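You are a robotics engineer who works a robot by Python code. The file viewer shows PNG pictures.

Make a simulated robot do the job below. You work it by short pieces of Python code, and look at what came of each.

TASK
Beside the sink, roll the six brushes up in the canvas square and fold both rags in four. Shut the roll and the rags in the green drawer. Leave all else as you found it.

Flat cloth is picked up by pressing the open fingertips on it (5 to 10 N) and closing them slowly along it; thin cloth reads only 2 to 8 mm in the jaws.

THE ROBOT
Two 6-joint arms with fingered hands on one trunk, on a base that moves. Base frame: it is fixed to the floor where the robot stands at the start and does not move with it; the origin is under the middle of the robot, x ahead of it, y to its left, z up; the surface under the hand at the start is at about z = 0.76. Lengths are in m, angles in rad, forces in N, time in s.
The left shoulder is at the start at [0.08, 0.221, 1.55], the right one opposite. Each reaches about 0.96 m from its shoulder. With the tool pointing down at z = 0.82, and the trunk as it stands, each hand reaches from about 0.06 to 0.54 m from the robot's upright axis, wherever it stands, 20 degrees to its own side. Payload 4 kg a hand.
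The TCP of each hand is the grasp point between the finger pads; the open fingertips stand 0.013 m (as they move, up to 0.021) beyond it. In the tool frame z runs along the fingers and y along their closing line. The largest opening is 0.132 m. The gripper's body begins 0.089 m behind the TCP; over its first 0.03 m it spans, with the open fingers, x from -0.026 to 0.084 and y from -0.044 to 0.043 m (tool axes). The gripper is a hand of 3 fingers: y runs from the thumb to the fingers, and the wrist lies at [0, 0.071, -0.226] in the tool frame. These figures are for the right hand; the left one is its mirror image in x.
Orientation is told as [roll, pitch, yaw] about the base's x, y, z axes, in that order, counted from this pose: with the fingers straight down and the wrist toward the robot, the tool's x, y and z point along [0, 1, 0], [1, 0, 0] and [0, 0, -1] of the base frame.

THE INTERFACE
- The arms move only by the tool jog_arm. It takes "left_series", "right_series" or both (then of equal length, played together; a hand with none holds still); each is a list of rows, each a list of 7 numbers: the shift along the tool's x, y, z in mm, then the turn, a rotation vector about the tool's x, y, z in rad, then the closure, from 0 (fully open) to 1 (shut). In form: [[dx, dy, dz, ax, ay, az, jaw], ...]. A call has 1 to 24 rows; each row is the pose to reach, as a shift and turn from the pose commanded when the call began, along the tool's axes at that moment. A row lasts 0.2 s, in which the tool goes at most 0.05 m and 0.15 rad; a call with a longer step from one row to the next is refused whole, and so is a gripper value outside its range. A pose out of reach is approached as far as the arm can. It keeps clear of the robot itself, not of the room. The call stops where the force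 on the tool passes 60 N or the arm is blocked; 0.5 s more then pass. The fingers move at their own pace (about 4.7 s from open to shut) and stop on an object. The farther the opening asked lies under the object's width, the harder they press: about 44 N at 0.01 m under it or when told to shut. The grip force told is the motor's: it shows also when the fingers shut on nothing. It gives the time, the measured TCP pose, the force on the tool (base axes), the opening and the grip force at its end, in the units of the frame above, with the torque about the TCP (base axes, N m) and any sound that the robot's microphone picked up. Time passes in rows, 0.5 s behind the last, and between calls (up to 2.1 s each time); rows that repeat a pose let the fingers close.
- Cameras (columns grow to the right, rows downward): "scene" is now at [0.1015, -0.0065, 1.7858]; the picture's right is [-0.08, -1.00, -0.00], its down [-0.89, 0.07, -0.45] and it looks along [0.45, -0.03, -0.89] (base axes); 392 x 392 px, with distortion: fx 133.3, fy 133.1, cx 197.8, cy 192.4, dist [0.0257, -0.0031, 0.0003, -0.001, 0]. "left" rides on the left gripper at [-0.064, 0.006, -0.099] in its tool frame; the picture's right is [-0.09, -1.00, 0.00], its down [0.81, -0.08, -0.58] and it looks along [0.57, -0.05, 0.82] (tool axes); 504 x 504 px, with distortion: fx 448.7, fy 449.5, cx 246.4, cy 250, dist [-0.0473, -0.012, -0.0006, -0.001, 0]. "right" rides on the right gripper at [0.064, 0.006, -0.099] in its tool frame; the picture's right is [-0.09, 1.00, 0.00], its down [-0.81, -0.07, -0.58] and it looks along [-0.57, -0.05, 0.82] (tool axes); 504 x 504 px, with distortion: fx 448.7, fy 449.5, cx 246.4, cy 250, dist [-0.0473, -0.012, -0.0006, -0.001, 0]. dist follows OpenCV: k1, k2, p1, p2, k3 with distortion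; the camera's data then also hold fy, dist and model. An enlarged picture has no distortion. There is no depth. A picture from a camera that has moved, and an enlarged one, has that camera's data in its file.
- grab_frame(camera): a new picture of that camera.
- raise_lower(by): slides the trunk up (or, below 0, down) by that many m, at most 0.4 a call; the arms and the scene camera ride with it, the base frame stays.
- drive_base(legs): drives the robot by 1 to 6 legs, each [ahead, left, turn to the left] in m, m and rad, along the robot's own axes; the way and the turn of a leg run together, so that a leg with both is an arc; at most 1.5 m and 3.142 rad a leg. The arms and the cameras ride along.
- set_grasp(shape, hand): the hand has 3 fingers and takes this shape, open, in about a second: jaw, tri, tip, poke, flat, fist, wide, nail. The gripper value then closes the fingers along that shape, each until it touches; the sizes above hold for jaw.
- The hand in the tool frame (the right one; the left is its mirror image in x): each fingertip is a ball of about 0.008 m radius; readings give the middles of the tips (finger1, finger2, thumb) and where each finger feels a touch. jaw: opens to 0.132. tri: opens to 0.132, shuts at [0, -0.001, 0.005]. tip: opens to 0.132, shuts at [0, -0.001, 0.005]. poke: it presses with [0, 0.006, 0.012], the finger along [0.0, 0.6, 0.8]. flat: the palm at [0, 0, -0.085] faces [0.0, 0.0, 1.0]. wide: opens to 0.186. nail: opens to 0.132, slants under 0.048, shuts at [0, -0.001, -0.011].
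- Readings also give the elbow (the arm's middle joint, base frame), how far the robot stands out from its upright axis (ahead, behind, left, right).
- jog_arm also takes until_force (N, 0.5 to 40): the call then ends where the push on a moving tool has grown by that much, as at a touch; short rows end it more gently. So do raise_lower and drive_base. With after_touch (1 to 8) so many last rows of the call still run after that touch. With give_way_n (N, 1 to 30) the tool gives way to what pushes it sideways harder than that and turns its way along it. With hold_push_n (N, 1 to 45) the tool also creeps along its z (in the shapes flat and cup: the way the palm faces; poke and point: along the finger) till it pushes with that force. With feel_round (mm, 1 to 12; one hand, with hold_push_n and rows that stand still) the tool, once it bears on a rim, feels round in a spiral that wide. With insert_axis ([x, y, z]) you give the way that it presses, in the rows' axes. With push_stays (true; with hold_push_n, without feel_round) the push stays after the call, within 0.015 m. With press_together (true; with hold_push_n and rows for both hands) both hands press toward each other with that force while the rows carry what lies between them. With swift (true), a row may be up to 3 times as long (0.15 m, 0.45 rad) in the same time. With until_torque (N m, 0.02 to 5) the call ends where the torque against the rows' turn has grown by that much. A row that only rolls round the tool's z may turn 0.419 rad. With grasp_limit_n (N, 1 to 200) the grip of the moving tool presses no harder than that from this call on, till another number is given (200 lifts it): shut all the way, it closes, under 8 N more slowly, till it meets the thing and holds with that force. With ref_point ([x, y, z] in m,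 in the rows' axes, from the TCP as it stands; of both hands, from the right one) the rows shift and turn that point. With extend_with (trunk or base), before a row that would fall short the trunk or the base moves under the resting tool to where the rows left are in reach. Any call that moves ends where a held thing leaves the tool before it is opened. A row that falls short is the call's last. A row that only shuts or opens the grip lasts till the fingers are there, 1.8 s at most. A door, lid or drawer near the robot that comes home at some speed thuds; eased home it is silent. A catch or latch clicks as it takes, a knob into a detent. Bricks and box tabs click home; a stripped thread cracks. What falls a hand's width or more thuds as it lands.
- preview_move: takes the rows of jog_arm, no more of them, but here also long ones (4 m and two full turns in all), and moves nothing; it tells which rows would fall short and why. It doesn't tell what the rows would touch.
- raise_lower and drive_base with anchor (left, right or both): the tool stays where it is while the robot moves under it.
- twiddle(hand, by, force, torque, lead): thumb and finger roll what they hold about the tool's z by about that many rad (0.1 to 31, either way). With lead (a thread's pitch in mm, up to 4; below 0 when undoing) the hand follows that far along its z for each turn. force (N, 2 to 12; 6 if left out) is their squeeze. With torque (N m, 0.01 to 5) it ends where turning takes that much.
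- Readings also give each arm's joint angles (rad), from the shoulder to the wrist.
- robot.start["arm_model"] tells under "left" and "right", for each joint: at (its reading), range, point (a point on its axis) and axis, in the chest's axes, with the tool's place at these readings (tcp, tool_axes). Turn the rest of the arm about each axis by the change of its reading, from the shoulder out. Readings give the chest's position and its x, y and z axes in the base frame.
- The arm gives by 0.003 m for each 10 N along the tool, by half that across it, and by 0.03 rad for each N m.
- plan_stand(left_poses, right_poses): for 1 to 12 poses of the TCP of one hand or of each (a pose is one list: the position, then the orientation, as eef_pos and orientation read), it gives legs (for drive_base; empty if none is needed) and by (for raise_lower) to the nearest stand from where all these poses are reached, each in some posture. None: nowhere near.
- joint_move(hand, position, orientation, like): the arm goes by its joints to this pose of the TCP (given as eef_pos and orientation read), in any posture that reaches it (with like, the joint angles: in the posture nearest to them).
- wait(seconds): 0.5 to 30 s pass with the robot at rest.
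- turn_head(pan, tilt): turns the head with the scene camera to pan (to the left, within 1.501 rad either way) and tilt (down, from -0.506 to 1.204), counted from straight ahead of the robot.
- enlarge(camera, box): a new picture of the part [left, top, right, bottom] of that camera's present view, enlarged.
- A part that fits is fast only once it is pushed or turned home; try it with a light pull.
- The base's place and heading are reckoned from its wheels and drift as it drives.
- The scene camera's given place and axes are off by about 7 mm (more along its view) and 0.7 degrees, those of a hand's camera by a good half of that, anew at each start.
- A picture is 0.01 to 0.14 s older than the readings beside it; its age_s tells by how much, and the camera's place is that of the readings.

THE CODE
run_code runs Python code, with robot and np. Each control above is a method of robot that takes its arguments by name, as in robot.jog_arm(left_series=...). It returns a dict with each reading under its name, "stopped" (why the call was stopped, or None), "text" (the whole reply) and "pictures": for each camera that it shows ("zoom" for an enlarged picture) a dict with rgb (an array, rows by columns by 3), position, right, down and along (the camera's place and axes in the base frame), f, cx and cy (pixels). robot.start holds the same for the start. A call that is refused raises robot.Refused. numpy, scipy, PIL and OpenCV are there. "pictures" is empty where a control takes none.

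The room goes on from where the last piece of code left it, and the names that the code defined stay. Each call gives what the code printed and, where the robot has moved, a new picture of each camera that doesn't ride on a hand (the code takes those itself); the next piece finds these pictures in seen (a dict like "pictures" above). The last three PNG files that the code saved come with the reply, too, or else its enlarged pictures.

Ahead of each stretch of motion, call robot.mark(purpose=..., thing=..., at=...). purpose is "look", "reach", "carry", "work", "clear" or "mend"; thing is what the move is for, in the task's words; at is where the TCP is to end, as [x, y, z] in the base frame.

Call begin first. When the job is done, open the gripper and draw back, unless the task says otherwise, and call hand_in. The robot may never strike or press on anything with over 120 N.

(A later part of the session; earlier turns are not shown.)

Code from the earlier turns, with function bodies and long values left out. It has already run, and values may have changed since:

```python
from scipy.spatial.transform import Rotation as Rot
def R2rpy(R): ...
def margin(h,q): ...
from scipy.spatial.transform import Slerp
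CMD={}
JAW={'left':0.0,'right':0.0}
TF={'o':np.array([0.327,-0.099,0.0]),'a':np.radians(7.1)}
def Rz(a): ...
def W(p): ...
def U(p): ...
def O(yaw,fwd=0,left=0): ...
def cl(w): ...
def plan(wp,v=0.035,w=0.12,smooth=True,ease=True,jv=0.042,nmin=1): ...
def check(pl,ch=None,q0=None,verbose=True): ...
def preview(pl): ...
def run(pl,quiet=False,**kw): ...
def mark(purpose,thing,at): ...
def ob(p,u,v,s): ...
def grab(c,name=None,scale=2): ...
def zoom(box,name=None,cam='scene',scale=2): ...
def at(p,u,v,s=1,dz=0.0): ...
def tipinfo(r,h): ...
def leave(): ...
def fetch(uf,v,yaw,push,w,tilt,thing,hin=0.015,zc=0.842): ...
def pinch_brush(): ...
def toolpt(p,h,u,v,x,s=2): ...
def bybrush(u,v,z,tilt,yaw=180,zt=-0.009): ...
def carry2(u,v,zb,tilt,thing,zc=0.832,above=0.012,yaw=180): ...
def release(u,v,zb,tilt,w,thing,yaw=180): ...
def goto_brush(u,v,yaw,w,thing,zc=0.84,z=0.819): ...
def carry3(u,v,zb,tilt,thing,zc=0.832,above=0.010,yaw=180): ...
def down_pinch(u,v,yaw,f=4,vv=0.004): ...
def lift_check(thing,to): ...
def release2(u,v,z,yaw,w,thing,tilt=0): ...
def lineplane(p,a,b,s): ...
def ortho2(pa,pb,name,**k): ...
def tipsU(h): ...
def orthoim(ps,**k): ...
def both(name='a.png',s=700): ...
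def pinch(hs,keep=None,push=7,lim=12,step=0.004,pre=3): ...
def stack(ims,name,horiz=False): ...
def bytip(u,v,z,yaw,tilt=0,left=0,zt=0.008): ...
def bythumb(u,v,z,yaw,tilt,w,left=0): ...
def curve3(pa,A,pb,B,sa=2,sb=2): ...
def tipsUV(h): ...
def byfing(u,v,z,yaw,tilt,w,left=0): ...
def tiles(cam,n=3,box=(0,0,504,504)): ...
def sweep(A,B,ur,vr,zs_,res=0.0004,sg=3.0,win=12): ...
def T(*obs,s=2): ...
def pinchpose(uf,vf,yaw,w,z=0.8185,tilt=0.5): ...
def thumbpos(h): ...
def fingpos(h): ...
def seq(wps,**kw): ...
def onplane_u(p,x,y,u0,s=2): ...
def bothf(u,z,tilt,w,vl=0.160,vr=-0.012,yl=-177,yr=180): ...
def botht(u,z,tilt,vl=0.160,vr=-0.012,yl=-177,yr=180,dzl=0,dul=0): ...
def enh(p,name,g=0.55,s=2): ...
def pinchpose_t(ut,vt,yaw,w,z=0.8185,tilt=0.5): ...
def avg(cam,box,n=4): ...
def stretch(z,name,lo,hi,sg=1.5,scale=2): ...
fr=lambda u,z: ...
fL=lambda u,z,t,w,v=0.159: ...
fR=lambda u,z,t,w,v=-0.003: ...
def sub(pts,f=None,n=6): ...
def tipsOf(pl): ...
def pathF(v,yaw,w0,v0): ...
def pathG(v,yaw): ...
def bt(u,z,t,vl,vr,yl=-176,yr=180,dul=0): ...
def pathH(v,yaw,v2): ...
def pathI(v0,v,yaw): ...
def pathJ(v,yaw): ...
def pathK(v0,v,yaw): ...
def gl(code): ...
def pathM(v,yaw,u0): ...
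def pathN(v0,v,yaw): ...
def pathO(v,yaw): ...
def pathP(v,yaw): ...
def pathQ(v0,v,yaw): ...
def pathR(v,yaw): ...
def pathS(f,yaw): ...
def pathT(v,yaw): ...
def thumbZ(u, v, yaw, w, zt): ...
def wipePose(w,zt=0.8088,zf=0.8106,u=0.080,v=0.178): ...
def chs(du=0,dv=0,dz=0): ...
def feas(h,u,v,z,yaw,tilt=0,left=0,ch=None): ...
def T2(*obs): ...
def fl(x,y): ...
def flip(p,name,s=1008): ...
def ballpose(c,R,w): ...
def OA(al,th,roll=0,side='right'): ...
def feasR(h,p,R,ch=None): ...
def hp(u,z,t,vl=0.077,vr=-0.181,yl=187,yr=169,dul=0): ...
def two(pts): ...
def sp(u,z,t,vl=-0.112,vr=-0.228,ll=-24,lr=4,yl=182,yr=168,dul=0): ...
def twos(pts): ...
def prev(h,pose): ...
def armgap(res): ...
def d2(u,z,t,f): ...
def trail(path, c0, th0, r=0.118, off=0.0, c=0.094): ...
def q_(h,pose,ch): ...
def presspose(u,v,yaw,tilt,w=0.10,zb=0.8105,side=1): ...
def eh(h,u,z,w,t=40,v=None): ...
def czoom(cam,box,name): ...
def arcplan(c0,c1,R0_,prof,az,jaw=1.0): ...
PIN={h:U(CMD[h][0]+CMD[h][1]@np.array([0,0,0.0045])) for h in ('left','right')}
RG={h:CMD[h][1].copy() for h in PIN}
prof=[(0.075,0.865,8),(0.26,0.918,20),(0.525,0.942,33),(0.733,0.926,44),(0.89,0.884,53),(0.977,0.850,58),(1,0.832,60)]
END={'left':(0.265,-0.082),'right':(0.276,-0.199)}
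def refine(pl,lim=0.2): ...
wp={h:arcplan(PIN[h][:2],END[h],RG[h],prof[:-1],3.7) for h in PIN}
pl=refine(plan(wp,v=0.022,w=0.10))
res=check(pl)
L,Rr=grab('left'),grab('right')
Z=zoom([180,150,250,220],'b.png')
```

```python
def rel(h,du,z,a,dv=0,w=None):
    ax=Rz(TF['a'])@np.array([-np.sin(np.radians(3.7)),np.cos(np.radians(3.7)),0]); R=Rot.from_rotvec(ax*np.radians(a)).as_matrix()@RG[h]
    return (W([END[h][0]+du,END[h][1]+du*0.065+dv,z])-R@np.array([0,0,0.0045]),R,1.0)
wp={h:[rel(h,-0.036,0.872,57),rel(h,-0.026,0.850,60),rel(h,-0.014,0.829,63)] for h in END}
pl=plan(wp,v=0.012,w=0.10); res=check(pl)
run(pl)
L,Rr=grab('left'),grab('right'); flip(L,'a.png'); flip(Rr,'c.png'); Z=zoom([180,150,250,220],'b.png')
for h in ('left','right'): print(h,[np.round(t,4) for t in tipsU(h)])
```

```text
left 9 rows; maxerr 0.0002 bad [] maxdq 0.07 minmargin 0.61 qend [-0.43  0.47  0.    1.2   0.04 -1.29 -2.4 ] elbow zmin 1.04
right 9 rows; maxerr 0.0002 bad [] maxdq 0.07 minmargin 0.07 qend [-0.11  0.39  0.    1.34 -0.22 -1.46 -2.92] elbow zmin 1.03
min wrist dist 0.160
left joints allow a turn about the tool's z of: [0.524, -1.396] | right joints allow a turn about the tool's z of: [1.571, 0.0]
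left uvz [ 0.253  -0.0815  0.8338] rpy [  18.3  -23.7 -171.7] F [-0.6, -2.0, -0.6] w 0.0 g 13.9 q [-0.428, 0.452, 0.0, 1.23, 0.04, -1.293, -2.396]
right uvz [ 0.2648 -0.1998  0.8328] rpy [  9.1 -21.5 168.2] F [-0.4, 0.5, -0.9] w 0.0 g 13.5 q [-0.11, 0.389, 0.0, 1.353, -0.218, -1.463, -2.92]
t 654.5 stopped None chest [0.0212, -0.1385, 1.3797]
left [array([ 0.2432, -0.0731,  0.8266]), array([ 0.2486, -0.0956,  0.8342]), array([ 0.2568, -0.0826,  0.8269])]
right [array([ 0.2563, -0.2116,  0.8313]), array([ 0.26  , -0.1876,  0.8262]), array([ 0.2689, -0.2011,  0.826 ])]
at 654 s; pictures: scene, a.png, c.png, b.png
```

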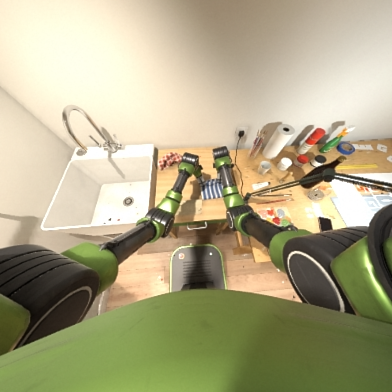

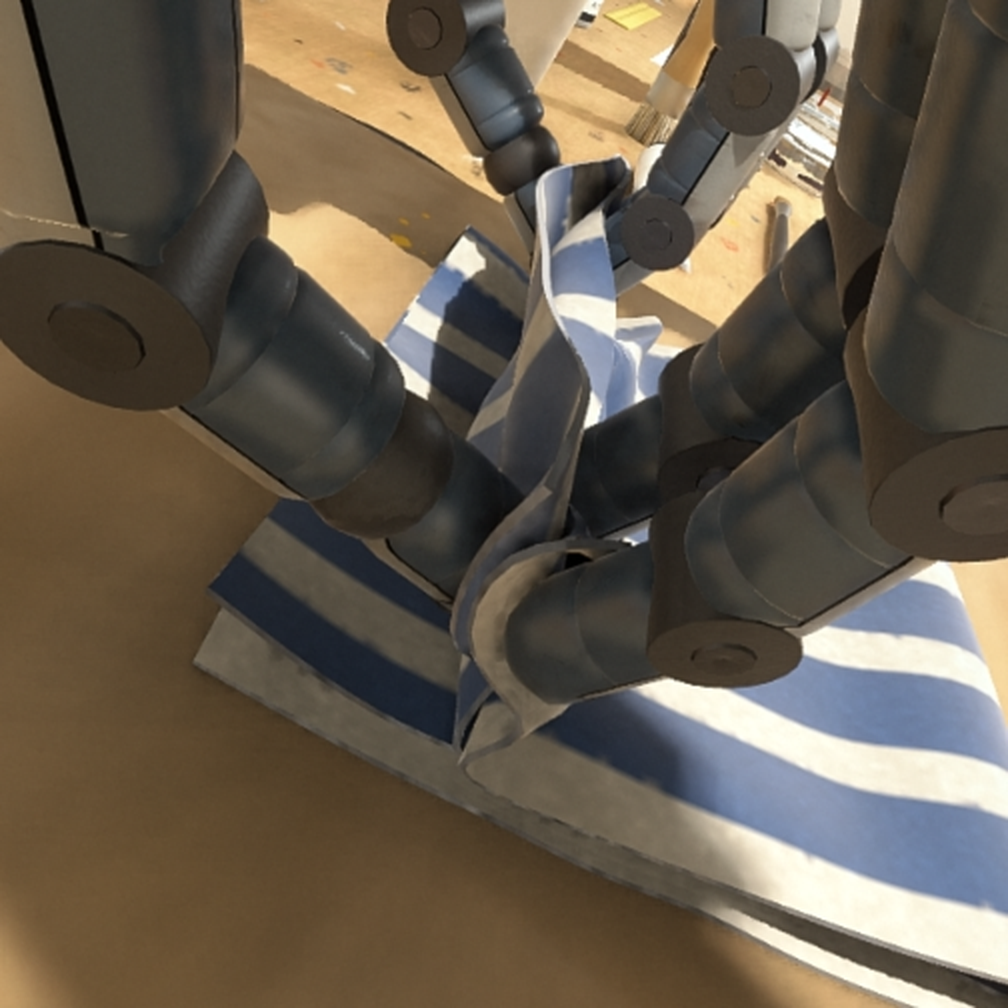

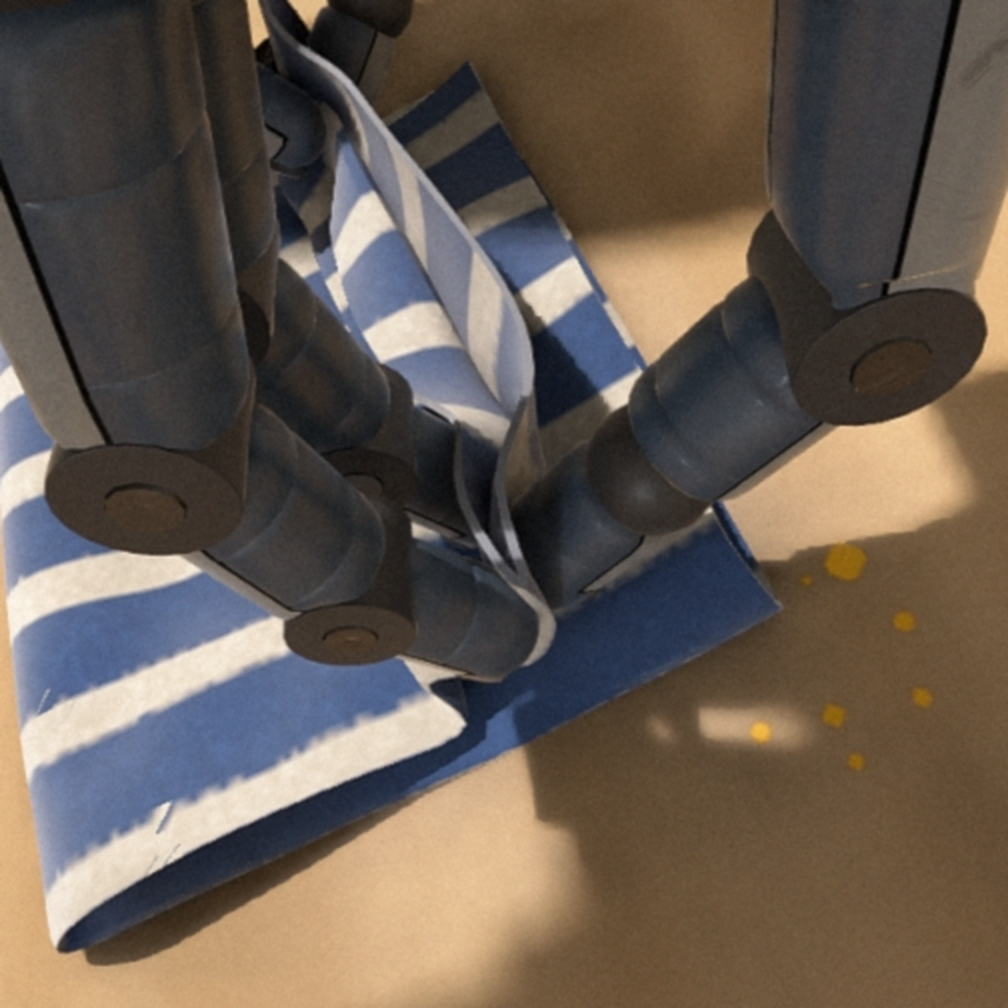

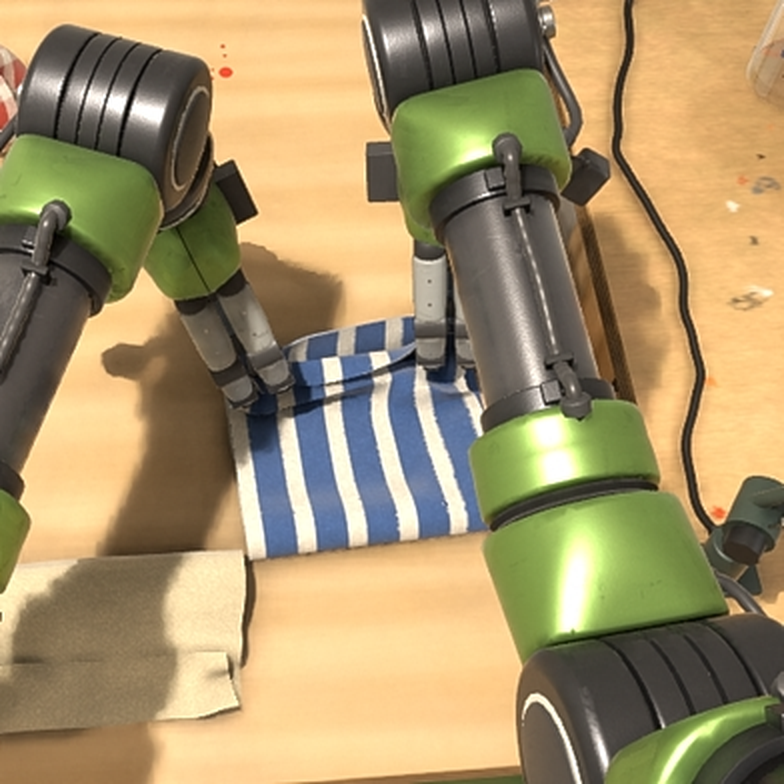

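```python
wp={h:[rel(h,0.0,0.831,63),rel(h,0.011,0.828,63)] for h in END}
pl=plan(wp,v=0.012,w=0.10); res=check(pl)
run(pl)
L,Rr=grab('left'),grab('right'); flip(L,'a.png'); flip(Rr,'c.png')
for h in ('left','right'): print(h,[np.round(t,4) for t in tipsU(h)])
```

```text
left 4 rows; maxerr 0.0002 bad [] maxdq 0.05 minmargin 0.58 qend [-0.41  0.54  0.    1.08  0.05 -1.24 -2.42] elbow zmin 1.06
right 4 rows; maxerr 0.0002 bad [] maxdq 0.04 minmargin 0.08 qend [-0.11  0.47  0.    1.22 -0.22 -1.41 -2.91] elbow zmin 1.05
min wrist dist 0.160
left joints allow a turn about the tool's z of: [0.524, -1.222] | right joints allow a turn about the tool's z of: [1.571, 0.0]
left uvz [ 0.2778 -0.0802  0.8326] rpy [  18.3  -23.9 -171.7] F [-0.6, -1.9, -0.5] w 0.0 g 13.9 q [-0.408, 0.524, 0.0, 1.114, 0.051, -1.25, -2.421]
right uvz [ 0.2899 -0.1985  0.8314] rpy [  9.2 -21.6 168.2] F [-0.7, 1.3, -1.2] w 0.0 g 13.8 q [-0.108, 0.463, 0.0, 1.234, -0.218, -1.421, -2.913]
t 655.6 stopped None chest [0.022, -0.1384, 1.3797]
left [array([ 0.2689, -0.072 ,  0.8252]), array([ 0.2734, -0.0943,  0.833 ]), array([ 0.2816, -0.0812,  0.8257])]
right [array([ 0.2814, -0.2103,  0.83  ]), array([ 0.2851, -0.1863,  0.8248]), array([ 0.2939, -0.1998,  0.8246])]
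at 656 s; pictures: scene, a.png, c.png
```

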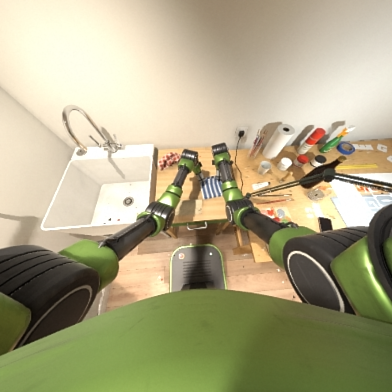

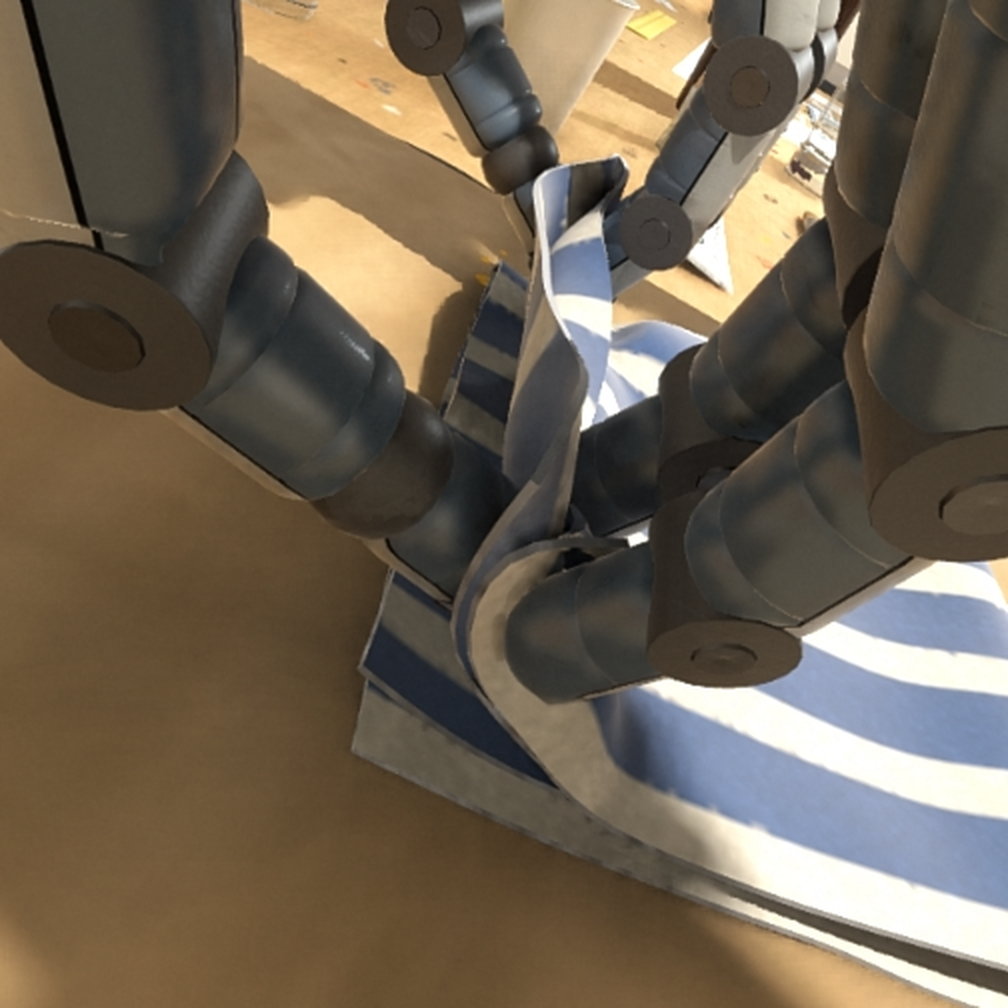

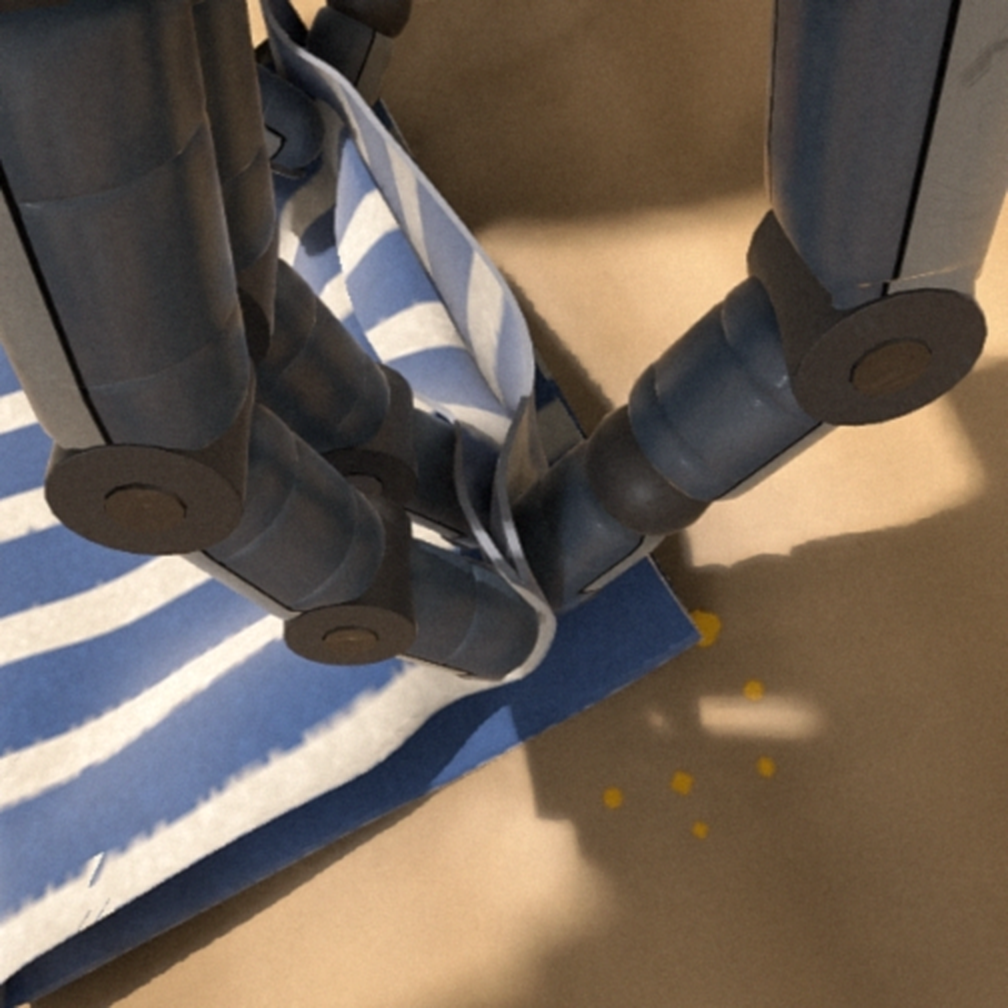

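```python
def thumbat(h,p,R,w): return (W(p)-R@np.array([0,-(w/2+0.0088),0.004]),R,cl(w))
wp={}
for h in END:
    t=tipsU(h)[2]; R=CMD[h][1]
    wp[h]=[thumbat(h,[t[0]+0.008,t[1],0.821],R,0.01),thumbat(h,[t[0]+0.026,t[1]+0.001,0.816],R,0.026),thumbat(h,[t[0]+0.052,t[1]+0.003,0.817],R,0.028),thumbat(h,[t[0]+0.07,t[1]+0.004,0.86],Rot.from_rotvec(Rz(TF['a'])@np.radians([0,-12,0])).as_matrix()@R,0.04)]
pl=plan(wp,v=0.013,w=0.10); res=check(pl)
mark('clear','blue rag',wp['right'][-1][0])
run(pl)
L,Rr=grab('left'),grab('right'); flip(L,'a.png'); flip(Rr,'c.png'); Z=zoom([180,150,250,220],'b.png')
```

```text
left 12 rows; maxerr 0.0002 bad [] maxdq 0.11 minmargin 0.55 qend [-0.41  0.54  0.    1.19 -0.03 -1.15 -2.43] elbow zmin 1.08
right 12 rows; maxerr 0.0002 bad [] maxdq 0.11 minmargin 0.09 qend [-0.12  0.48  0.    1.32 -0.25 -1.31 -2.88] elbow zmin 1.06
min wrist dist 0.152
left joints allow a turn about the tool's z of: [0.349, -1.571] | right joints allow a turn about the tool's z of: [1.92, 0.0]
left uvz [ 0.3236 -0.0801  0.8718] rpy [  19.8  -11.8 -172.2] F [-0.5, -0.5, -0.4] w 0.0403 g 0.0 q [-0.41, 0.522, 0.0, 1.225, -0.035, -1.166, -2.429]
right uvz [ 0.3371 -0.191   0.868 ] rpy [  6.7 -10.2 168.9] F [0.2, -0.3, -1.4] w 0.0403 g 0.1 q [-0.12, 0.471, 0.0, 1.326, -0.248, -1.325, -2.88]
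t 659.4 stopped None chest [0.0218, -0.1384, 1.3797]
at 659 s; pictures: scene, a.png, c.png, b.png
```

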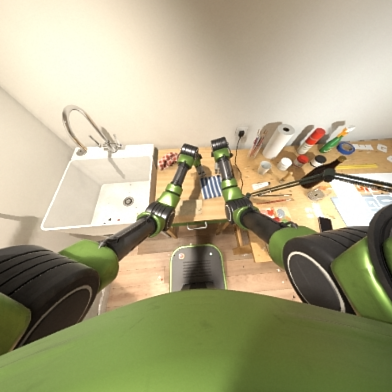

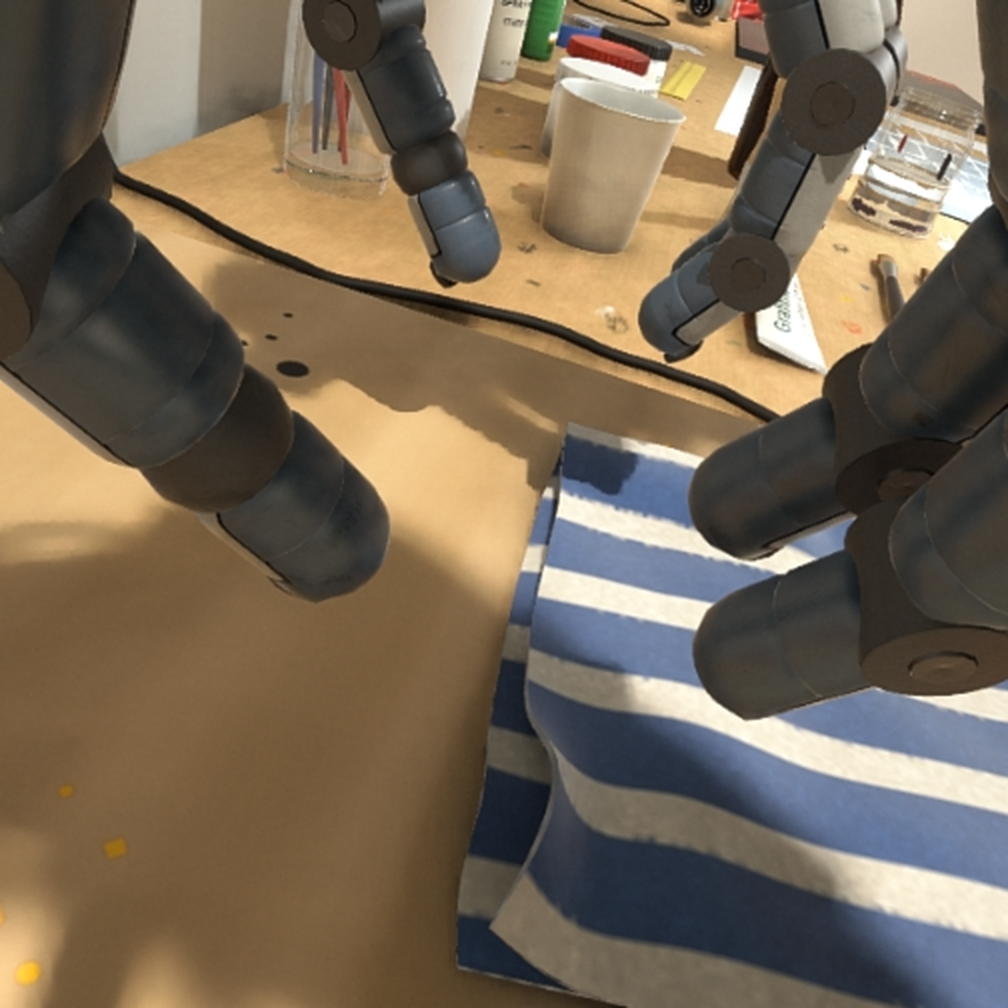

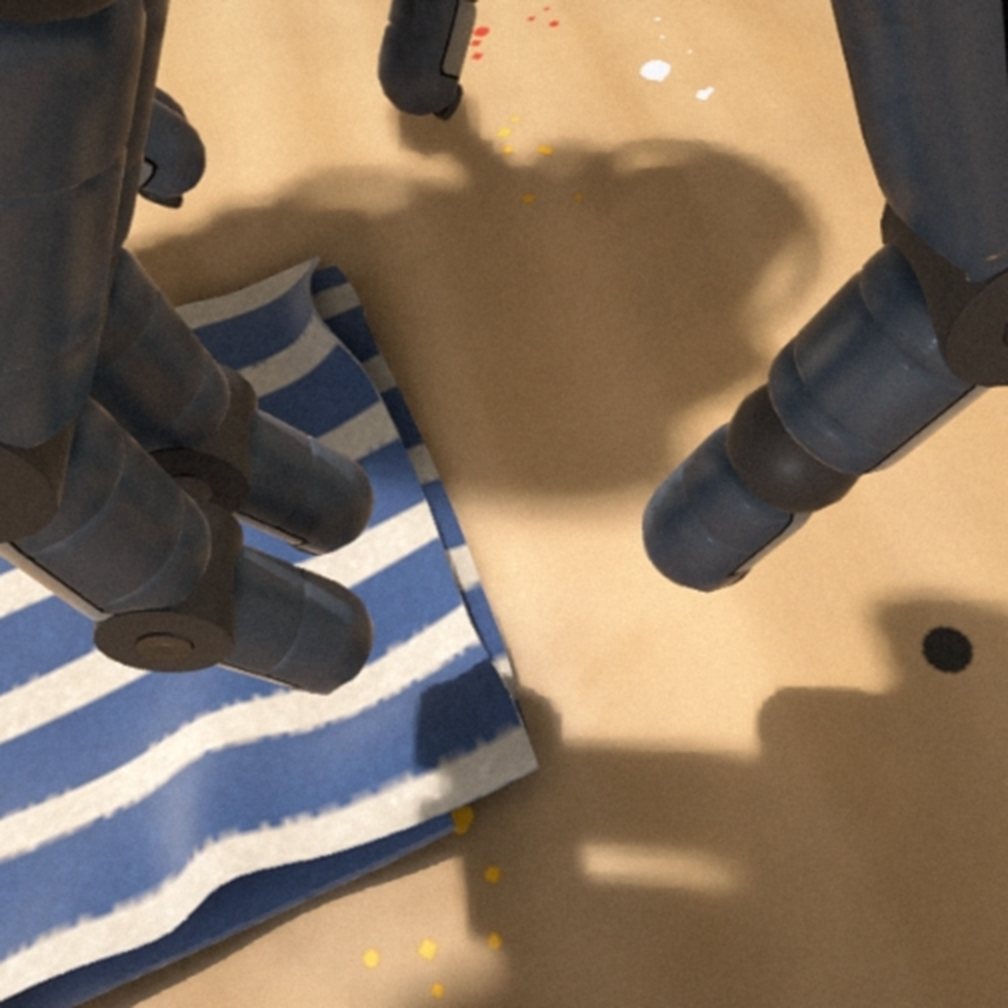

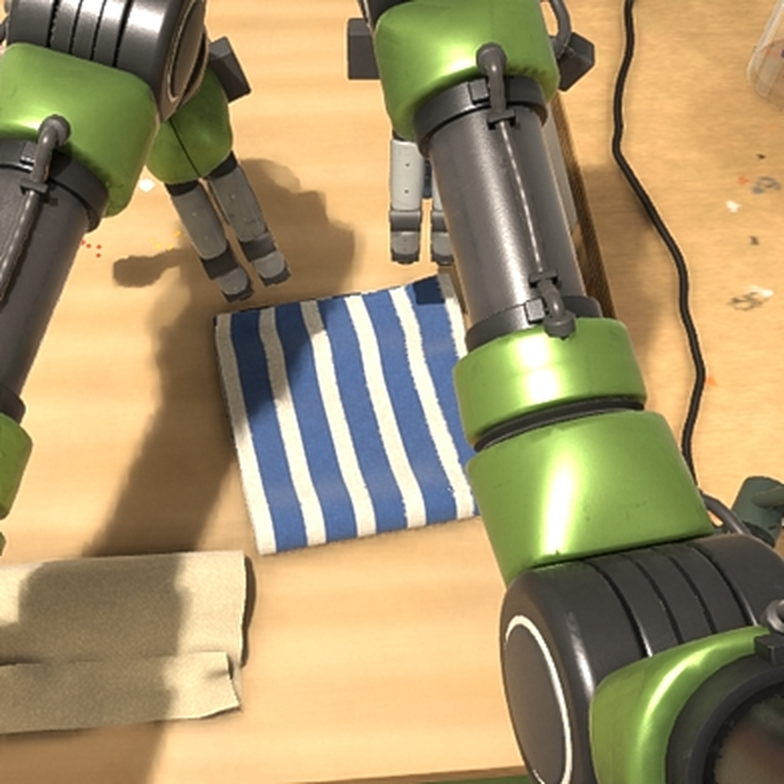

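```python
C=[at(Z,*p,2,dz) for p,dz in [((260,555),0.008),((215,315),0.005),((450,275),0.008),((480,517),0.008)]]; print(np.round(C,4))
print(np.round(at(Rr,*fl(538,767),2,0.007),4),np.round(at(Rr,*fl(338,266),2,0.003),4))
for u,v,yaw in [(0.228,-0.14,172),(0.228,-0.14,180),(0.28,-0.06,205),(0.28,0.05,240),(0.255,0.155,263),(0.255,0.155,255)]:
    print(u,v,yaw,feas('left',u,v,0.8185,yaw,0))
```

```text
[[ 0.1453 -0.0711  0.808 ]
 [ 0.3137 -0.0592  0.805 ]
 [ 0.3303 -0.2119  0.808 ]
 [ 0.1594 -0.203   0.808 ]]
[ 0.3268 -0.2091  0.807 ] [ 0.3143 -0.0601  0.803 ]
0.228 -0.14 172 (0.54, 1.05)
0.228 -0.14 180 (0.69, 1.05)
0.28 -0.06 205 (0.72, 1.06)
0.28 0.05 240 (0.41, 1.05)
0.255 0.155 263 (0.23, 1.03)
0.255 0.155 255 (0.31, 1.03)
at 659 s; pictures: none, as the robot has not moved
```

```python
wp={'left':[(W([0.275,-0.115,0.872]),O(181,-4,-7),cl(0.07)),(W([0.237,-0.14,0.838]),O(176,0),cl(0.095))],
    'right':[(W([0.25,-0.245,0.94]),O(162,14),cl(0.045)),(W([0.15,-0.25,0.97]),O(158,28),cl(0.045))]}
pl=plan(wp,v=0.028,w=0.11); res=check(pl); print(armgap(res)); tx=preview(pl)['text']; print(tx[:300])
```

```text
left 11 rows; maxerr 0.0001 bad [] maxdq 0.05 minmargin 0.54 qend [-0.72  0.42  0.    1.29 -0.44 -1.16 -2.42] elbow zmin 1.05
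right 11 rows; maxerr 0.0000 bad [] maxdq 0.16 minmargin 0.12 qend [ 0.   -0.38  0.    2.42 -0.3  -0.91 -2.66] elbow zmin 1.00
min wrist dist 0.153
0.13
every row is in reach
left fingertips at the last pose, as now bent (base frame): [[0.551, -0.199, 0.834], [0.553, -0.223, 0.834], [0.608, -0.208, 0.835]]
right fingertips at the last pose, as now bent (base frame): [[0.483, -0.333, 0.951], [0.488, -0.31, 0.955], [0.534, -0.337, 0.979]]
every row is in reach
left fingertips at the last pose, as now bent (base frame): [[0.551, -0.199, 0.834], [0.553, -0.223, 0.834], [0.608, -0.208, 0.835]]
right fingertips at the last pose, as now bent (base frame): [[0.483, -0.333, 0.951], [0.488, -0.31, 0.955], [0.534, -0.337, 0.979]]
at 659 s; pictures: scene
```

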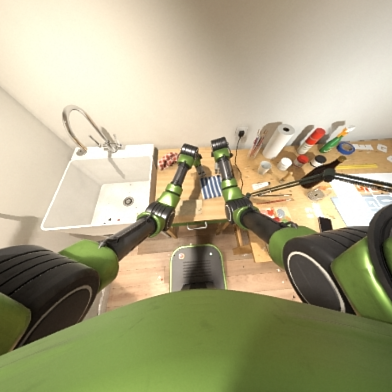

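```python
mark('reach','folded blue rag',W([0.237,-0.14,0.819]))
run(pl,quiet=True)
r=run(plan({'left':[(W([0.237,-0.14,0.815]),O(176,0),cl(0.095))]},v=0.004,ease=False),until_force=4); tipinfo(r,'left')
L=grab('left'); flip(L,'a.png')
```

```text
left joints allow a turn about the tool's z of: [0.349, -1.92] | right joints allow a turn about the tool's z of: [1.571, -0.175]
left joints allow a turn about the tool's z of: [0.349, -1.745]
left uvz [ 0.2369 -0.1404  0.8181] rpy [1.00e-01 3.00e-01 1.76e+02] F [0.3, 0.2, 3.3] w 0.0947 g 0.1 q [-0.726, 0.415, 0.0, 1.243, -0.459, -1.112, -2.389]
t 664.5 stopped None chest [0.0195, -0.1392, 1.3798]
left tips z-ZT [0.0137, 0.0126, 0.0148] tool [[-0.012, 0.056, 0.0041], [0.0117, 0.0564, 0.0052], [-0.0004, -0.0575, 0.0036]] touch None meanF None
at 664 s; pictures: scene, a.png
```

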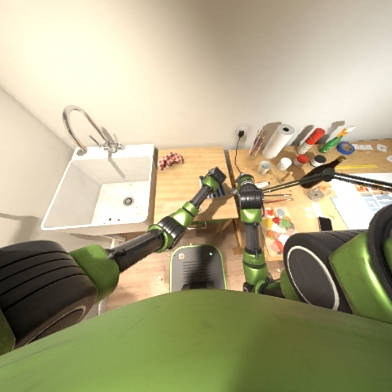

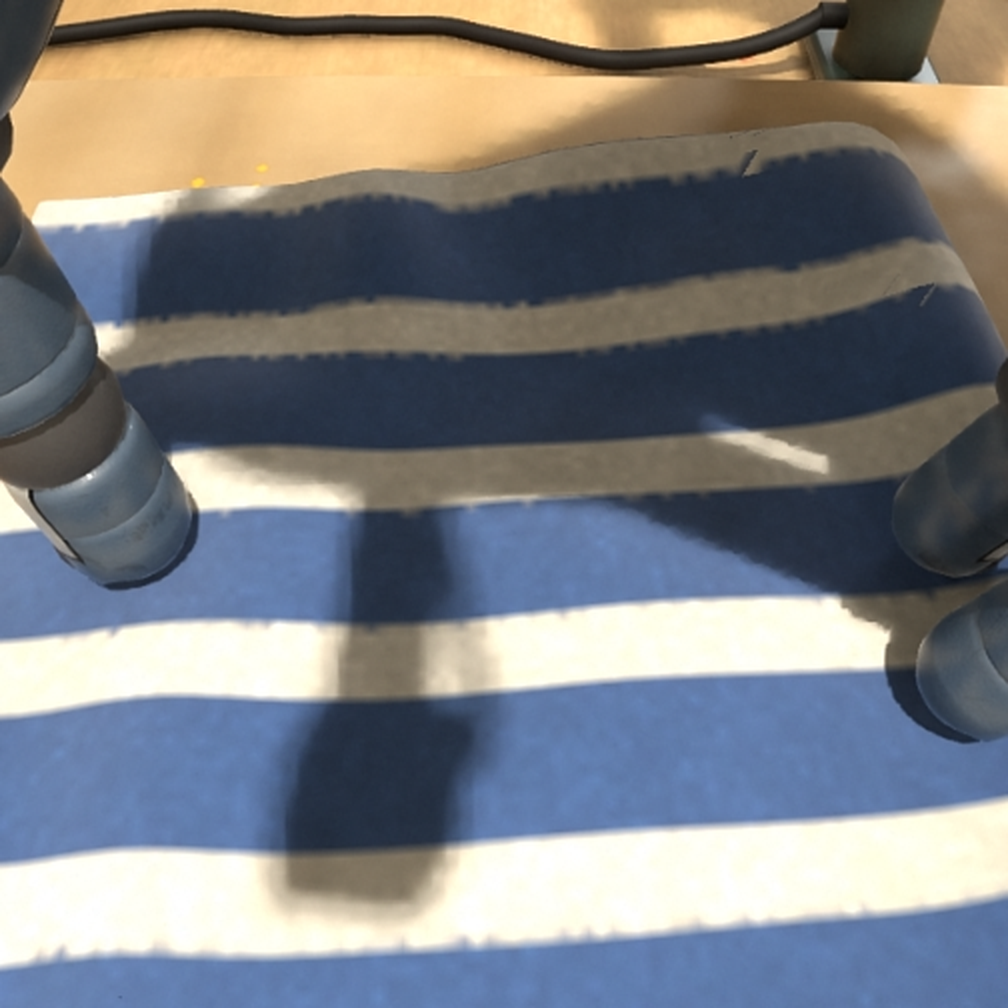

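```python
zc=U(CMD['left'][0])[2]; print(zc)
wp={'left':[(W([u,v,zc]),O(y,0),cl(0.095)) for u,v,y in [(0.27,-0.10,189),(0.286,-0.02,217),(0.28,0.075,246),(0.258,0.152,261)]]}
pl=plan(wp,v=0.019,w=0.08); check(pl); rows_=pl['left']; k=len(rows_)//2
mark('carry','folded blue rag: slide it aside',wp['left'][-1][0])
r=run({'left':rows_[:k]},hold_push_n=6); tipinfo(r,'left')
L=grab('left'); flip(L,'a.png'); Z=zoom([155,135,245,225],'b.png')
```

```text
0.815
left 21 rows; maxerr 0.0001 bad [] maxdq 0.06 minmargin 0.26 qend [-0.27  0.32  0.    1.37 -0.7  -1.74 -1.56] elbow zmin 1.04
left joints allow a turn about the tool's z of: [0.873, -2.443]
left uvz [ 0.2869 -0.018   0.8176] rpy [   0.3    0.  -142.1] F [-0.2, -2.0, 7.0] w 0.0982 g 10.5 q [-0.541, 0.442, 0.0, 1.201, -0.654, -1.393, -1.895]
t 667.1 stopped None chest [0.0191, -0.1393, 1.3797]
left tips z-ZT [0.0113, 0.0122, 0.0134] tool [[-0.0118, 0.0556, 0.0062], [0.0124, 0.0548, 0.0055], [-0.0008, -0.057, 0.0042]] touch None meanF None
at 667 s; pictures: scene, a.png, b.png
```

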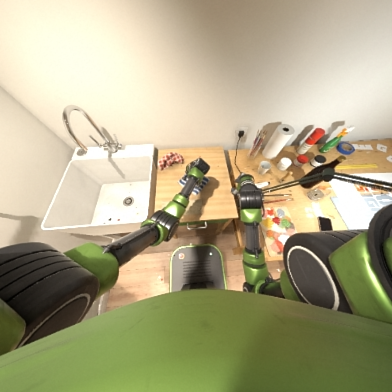

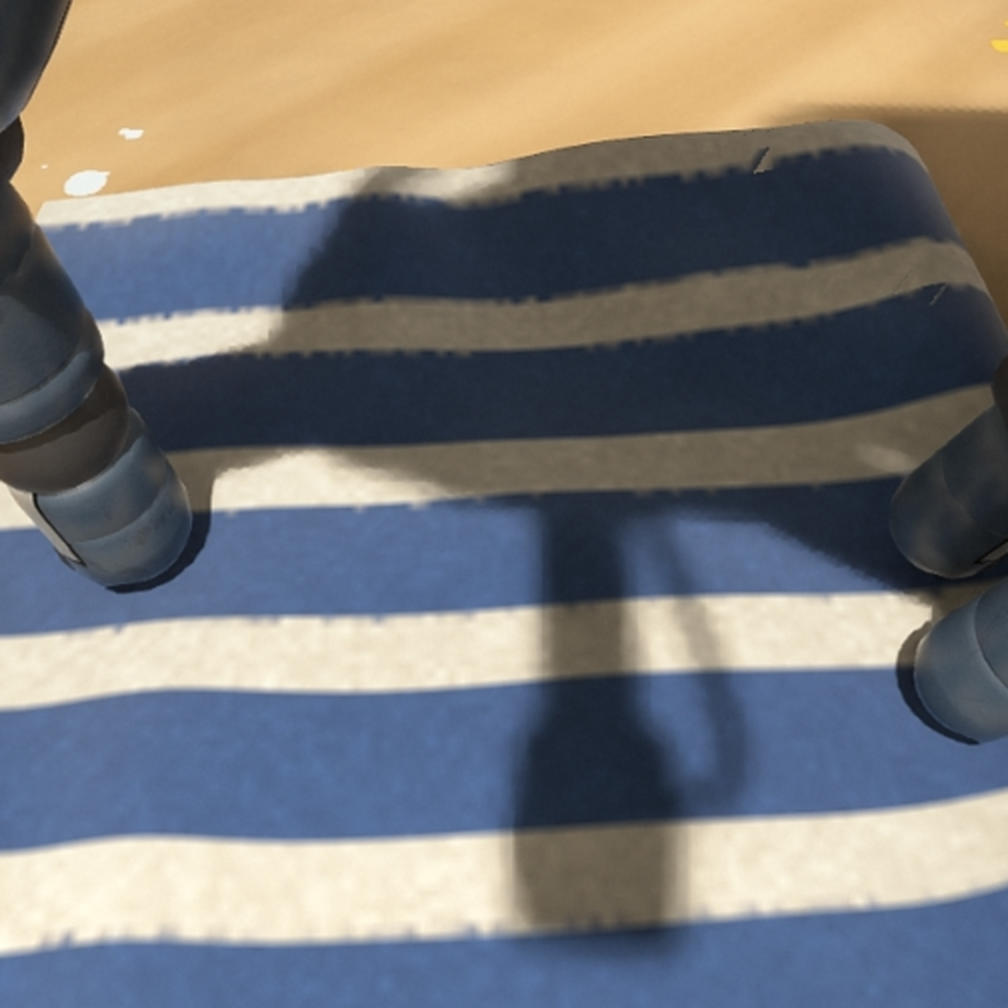

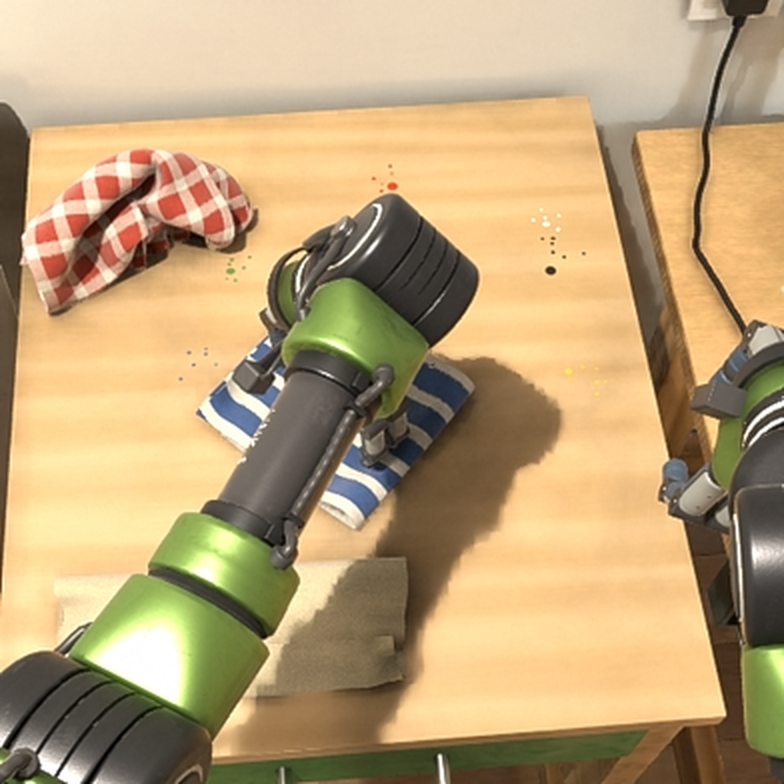

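```python
r=run({'left':[(p,R,cl(0.099)) for p,R,j in rows_[k:]]},hold_push_n=5); tipinfo(r,'left')
mark('clear','folded blue rag',W([0.29,0.15,0.90]))
pl=plan({'left':[(W([0.259,0.152,0.835]),O(261,0),cl(0.099)),(W([0.285,0.145,0.90]),O(250,12),cl(0.095))]},v=0.022,w=0.1); check(pl)
run(pl)
L=grab('left'); flip(L,'a.png'); Z=zoom([150,140,200,190],'b.png',scale=3)
```

```text
left joints allow a turn about the tool's z of: [1.396, -0.524]
left uvz [0.2581 0.1533 0.8168] rpy [  0.2  -0.3 -99.2] F [-0.5, -1.7, 4.3] w 0.0618 g 0.9 q [-0.271, 0.311, 0.0, 1.398, -0.7, -1.745, -1.567]
t 669.8 stopped None chest [0.0191, -0.1387, 1.3797]
left tips z-ZT [0.0119, 0.0115, 0.013] tool [[-0.012, 0.0411, 0.0051], [0.0119, 0.0419, 0.0055], [-0.0001, -0.0387, 0.0036]] touch None meanF None
left 6 rows; maxerr 0.0002 bad [] maxdq 0.08 minmargin 0.23 qend [-0.3   0.27  0.    1.67 -0.76 -1.66 -1.72] elbow zmin 1.03
left joints allow a turn about the tool's z of: [1.222, -0.524]
left uvz [0.2836 0.1454 0.8996] rpy [  11.6    4.2 -109.5] F [0.7, 0.6, -0.2] w 0.096 g 0.0 q [-0.304, 0.253, 0.0, 1.691, -0.766, -1.662, -1.721]
t 671.9 stopped None chest [0.0196, -0.1385, 1.3797]
at 672 s; pictures: scene, a.png, b.png
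```

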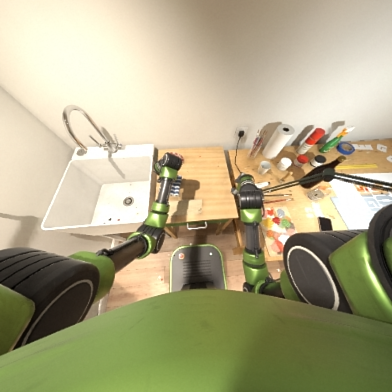

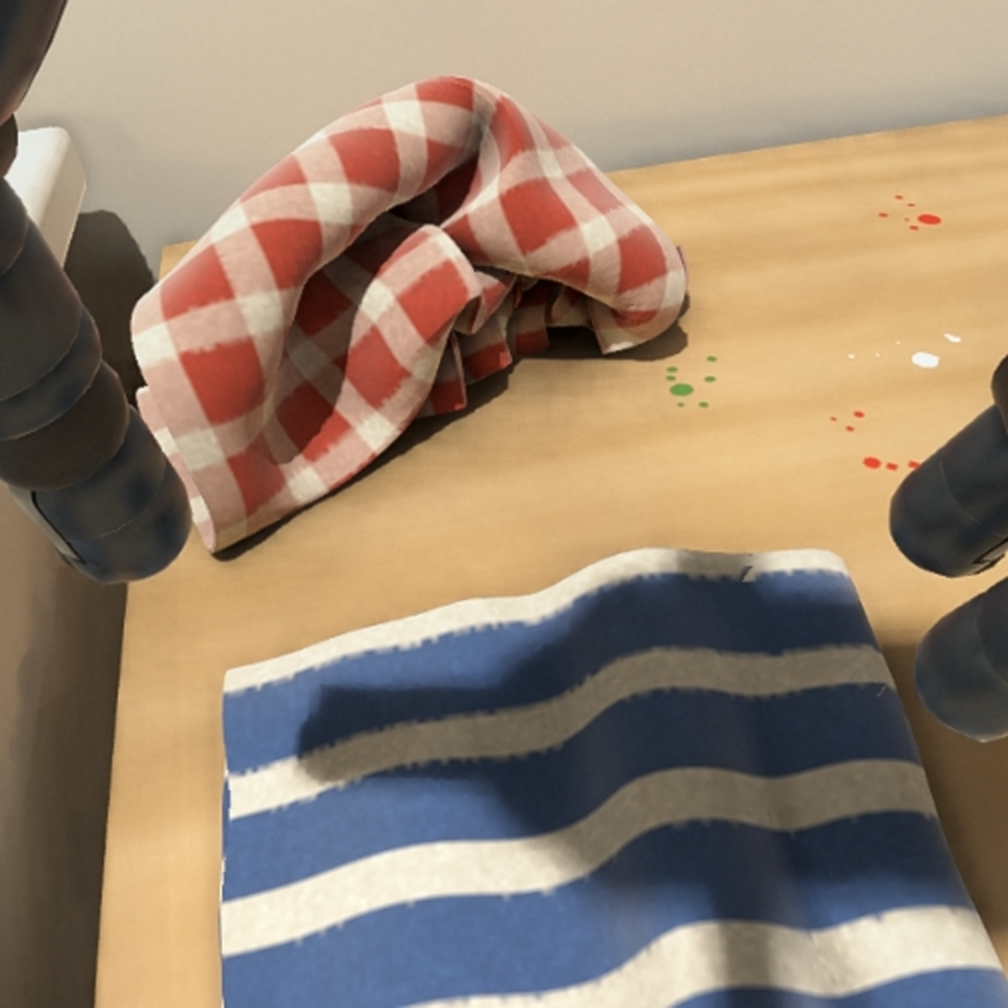

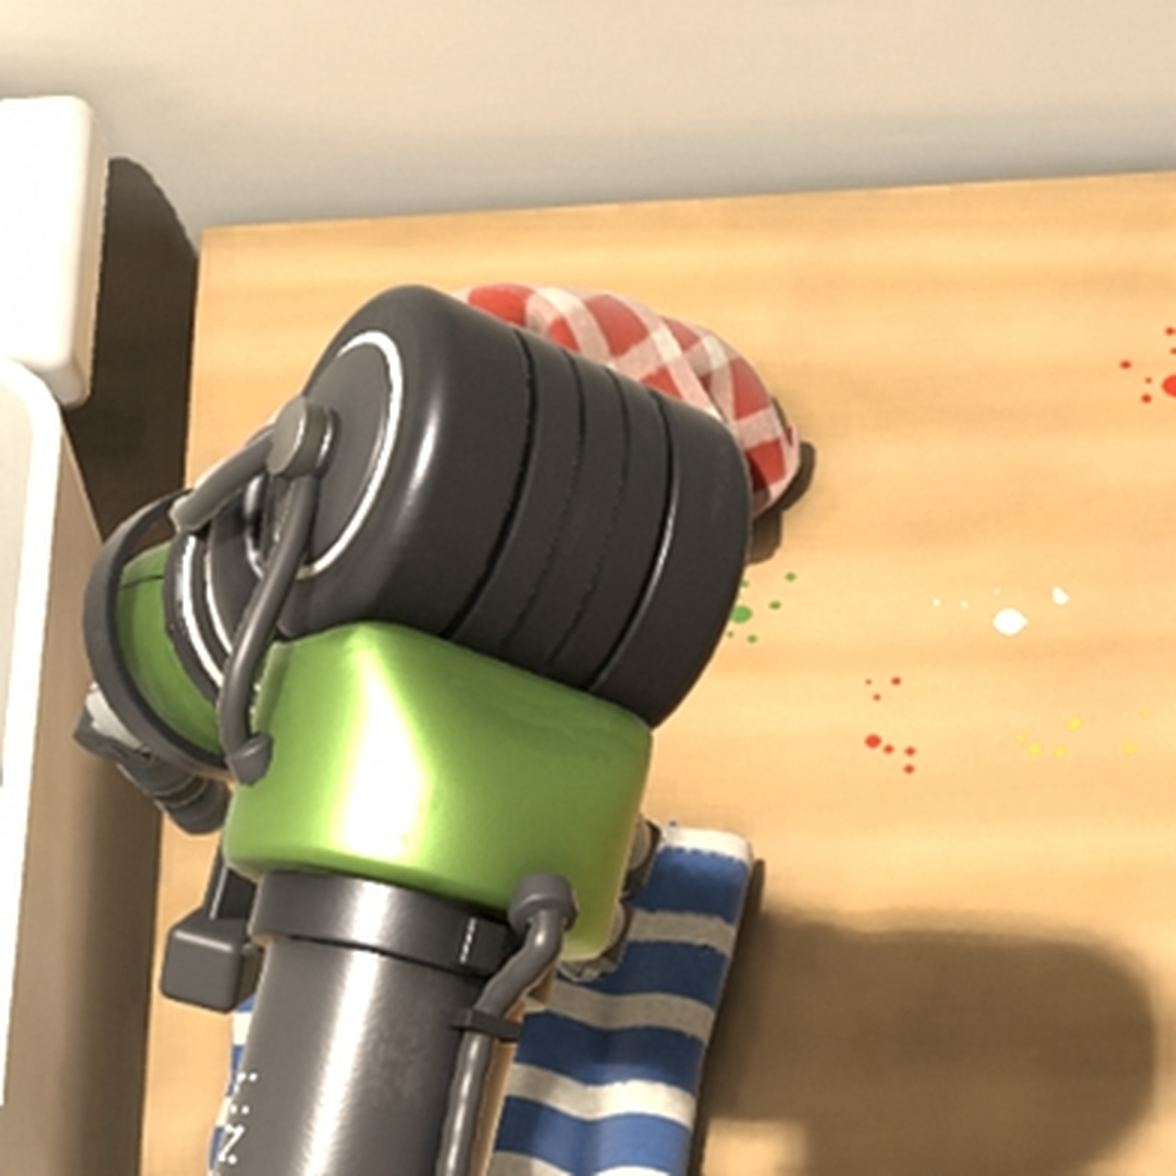

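```python
L0=L
Za=czoom('left',(60,250,420,610),'a.png'); Zb=czoom('left',(390,130,730,470),'b.png')
Rr=grab('right'); flip(Rr,'c.png')
```

```text
at 672 s; pictures: a.png, b.png, c.png
```

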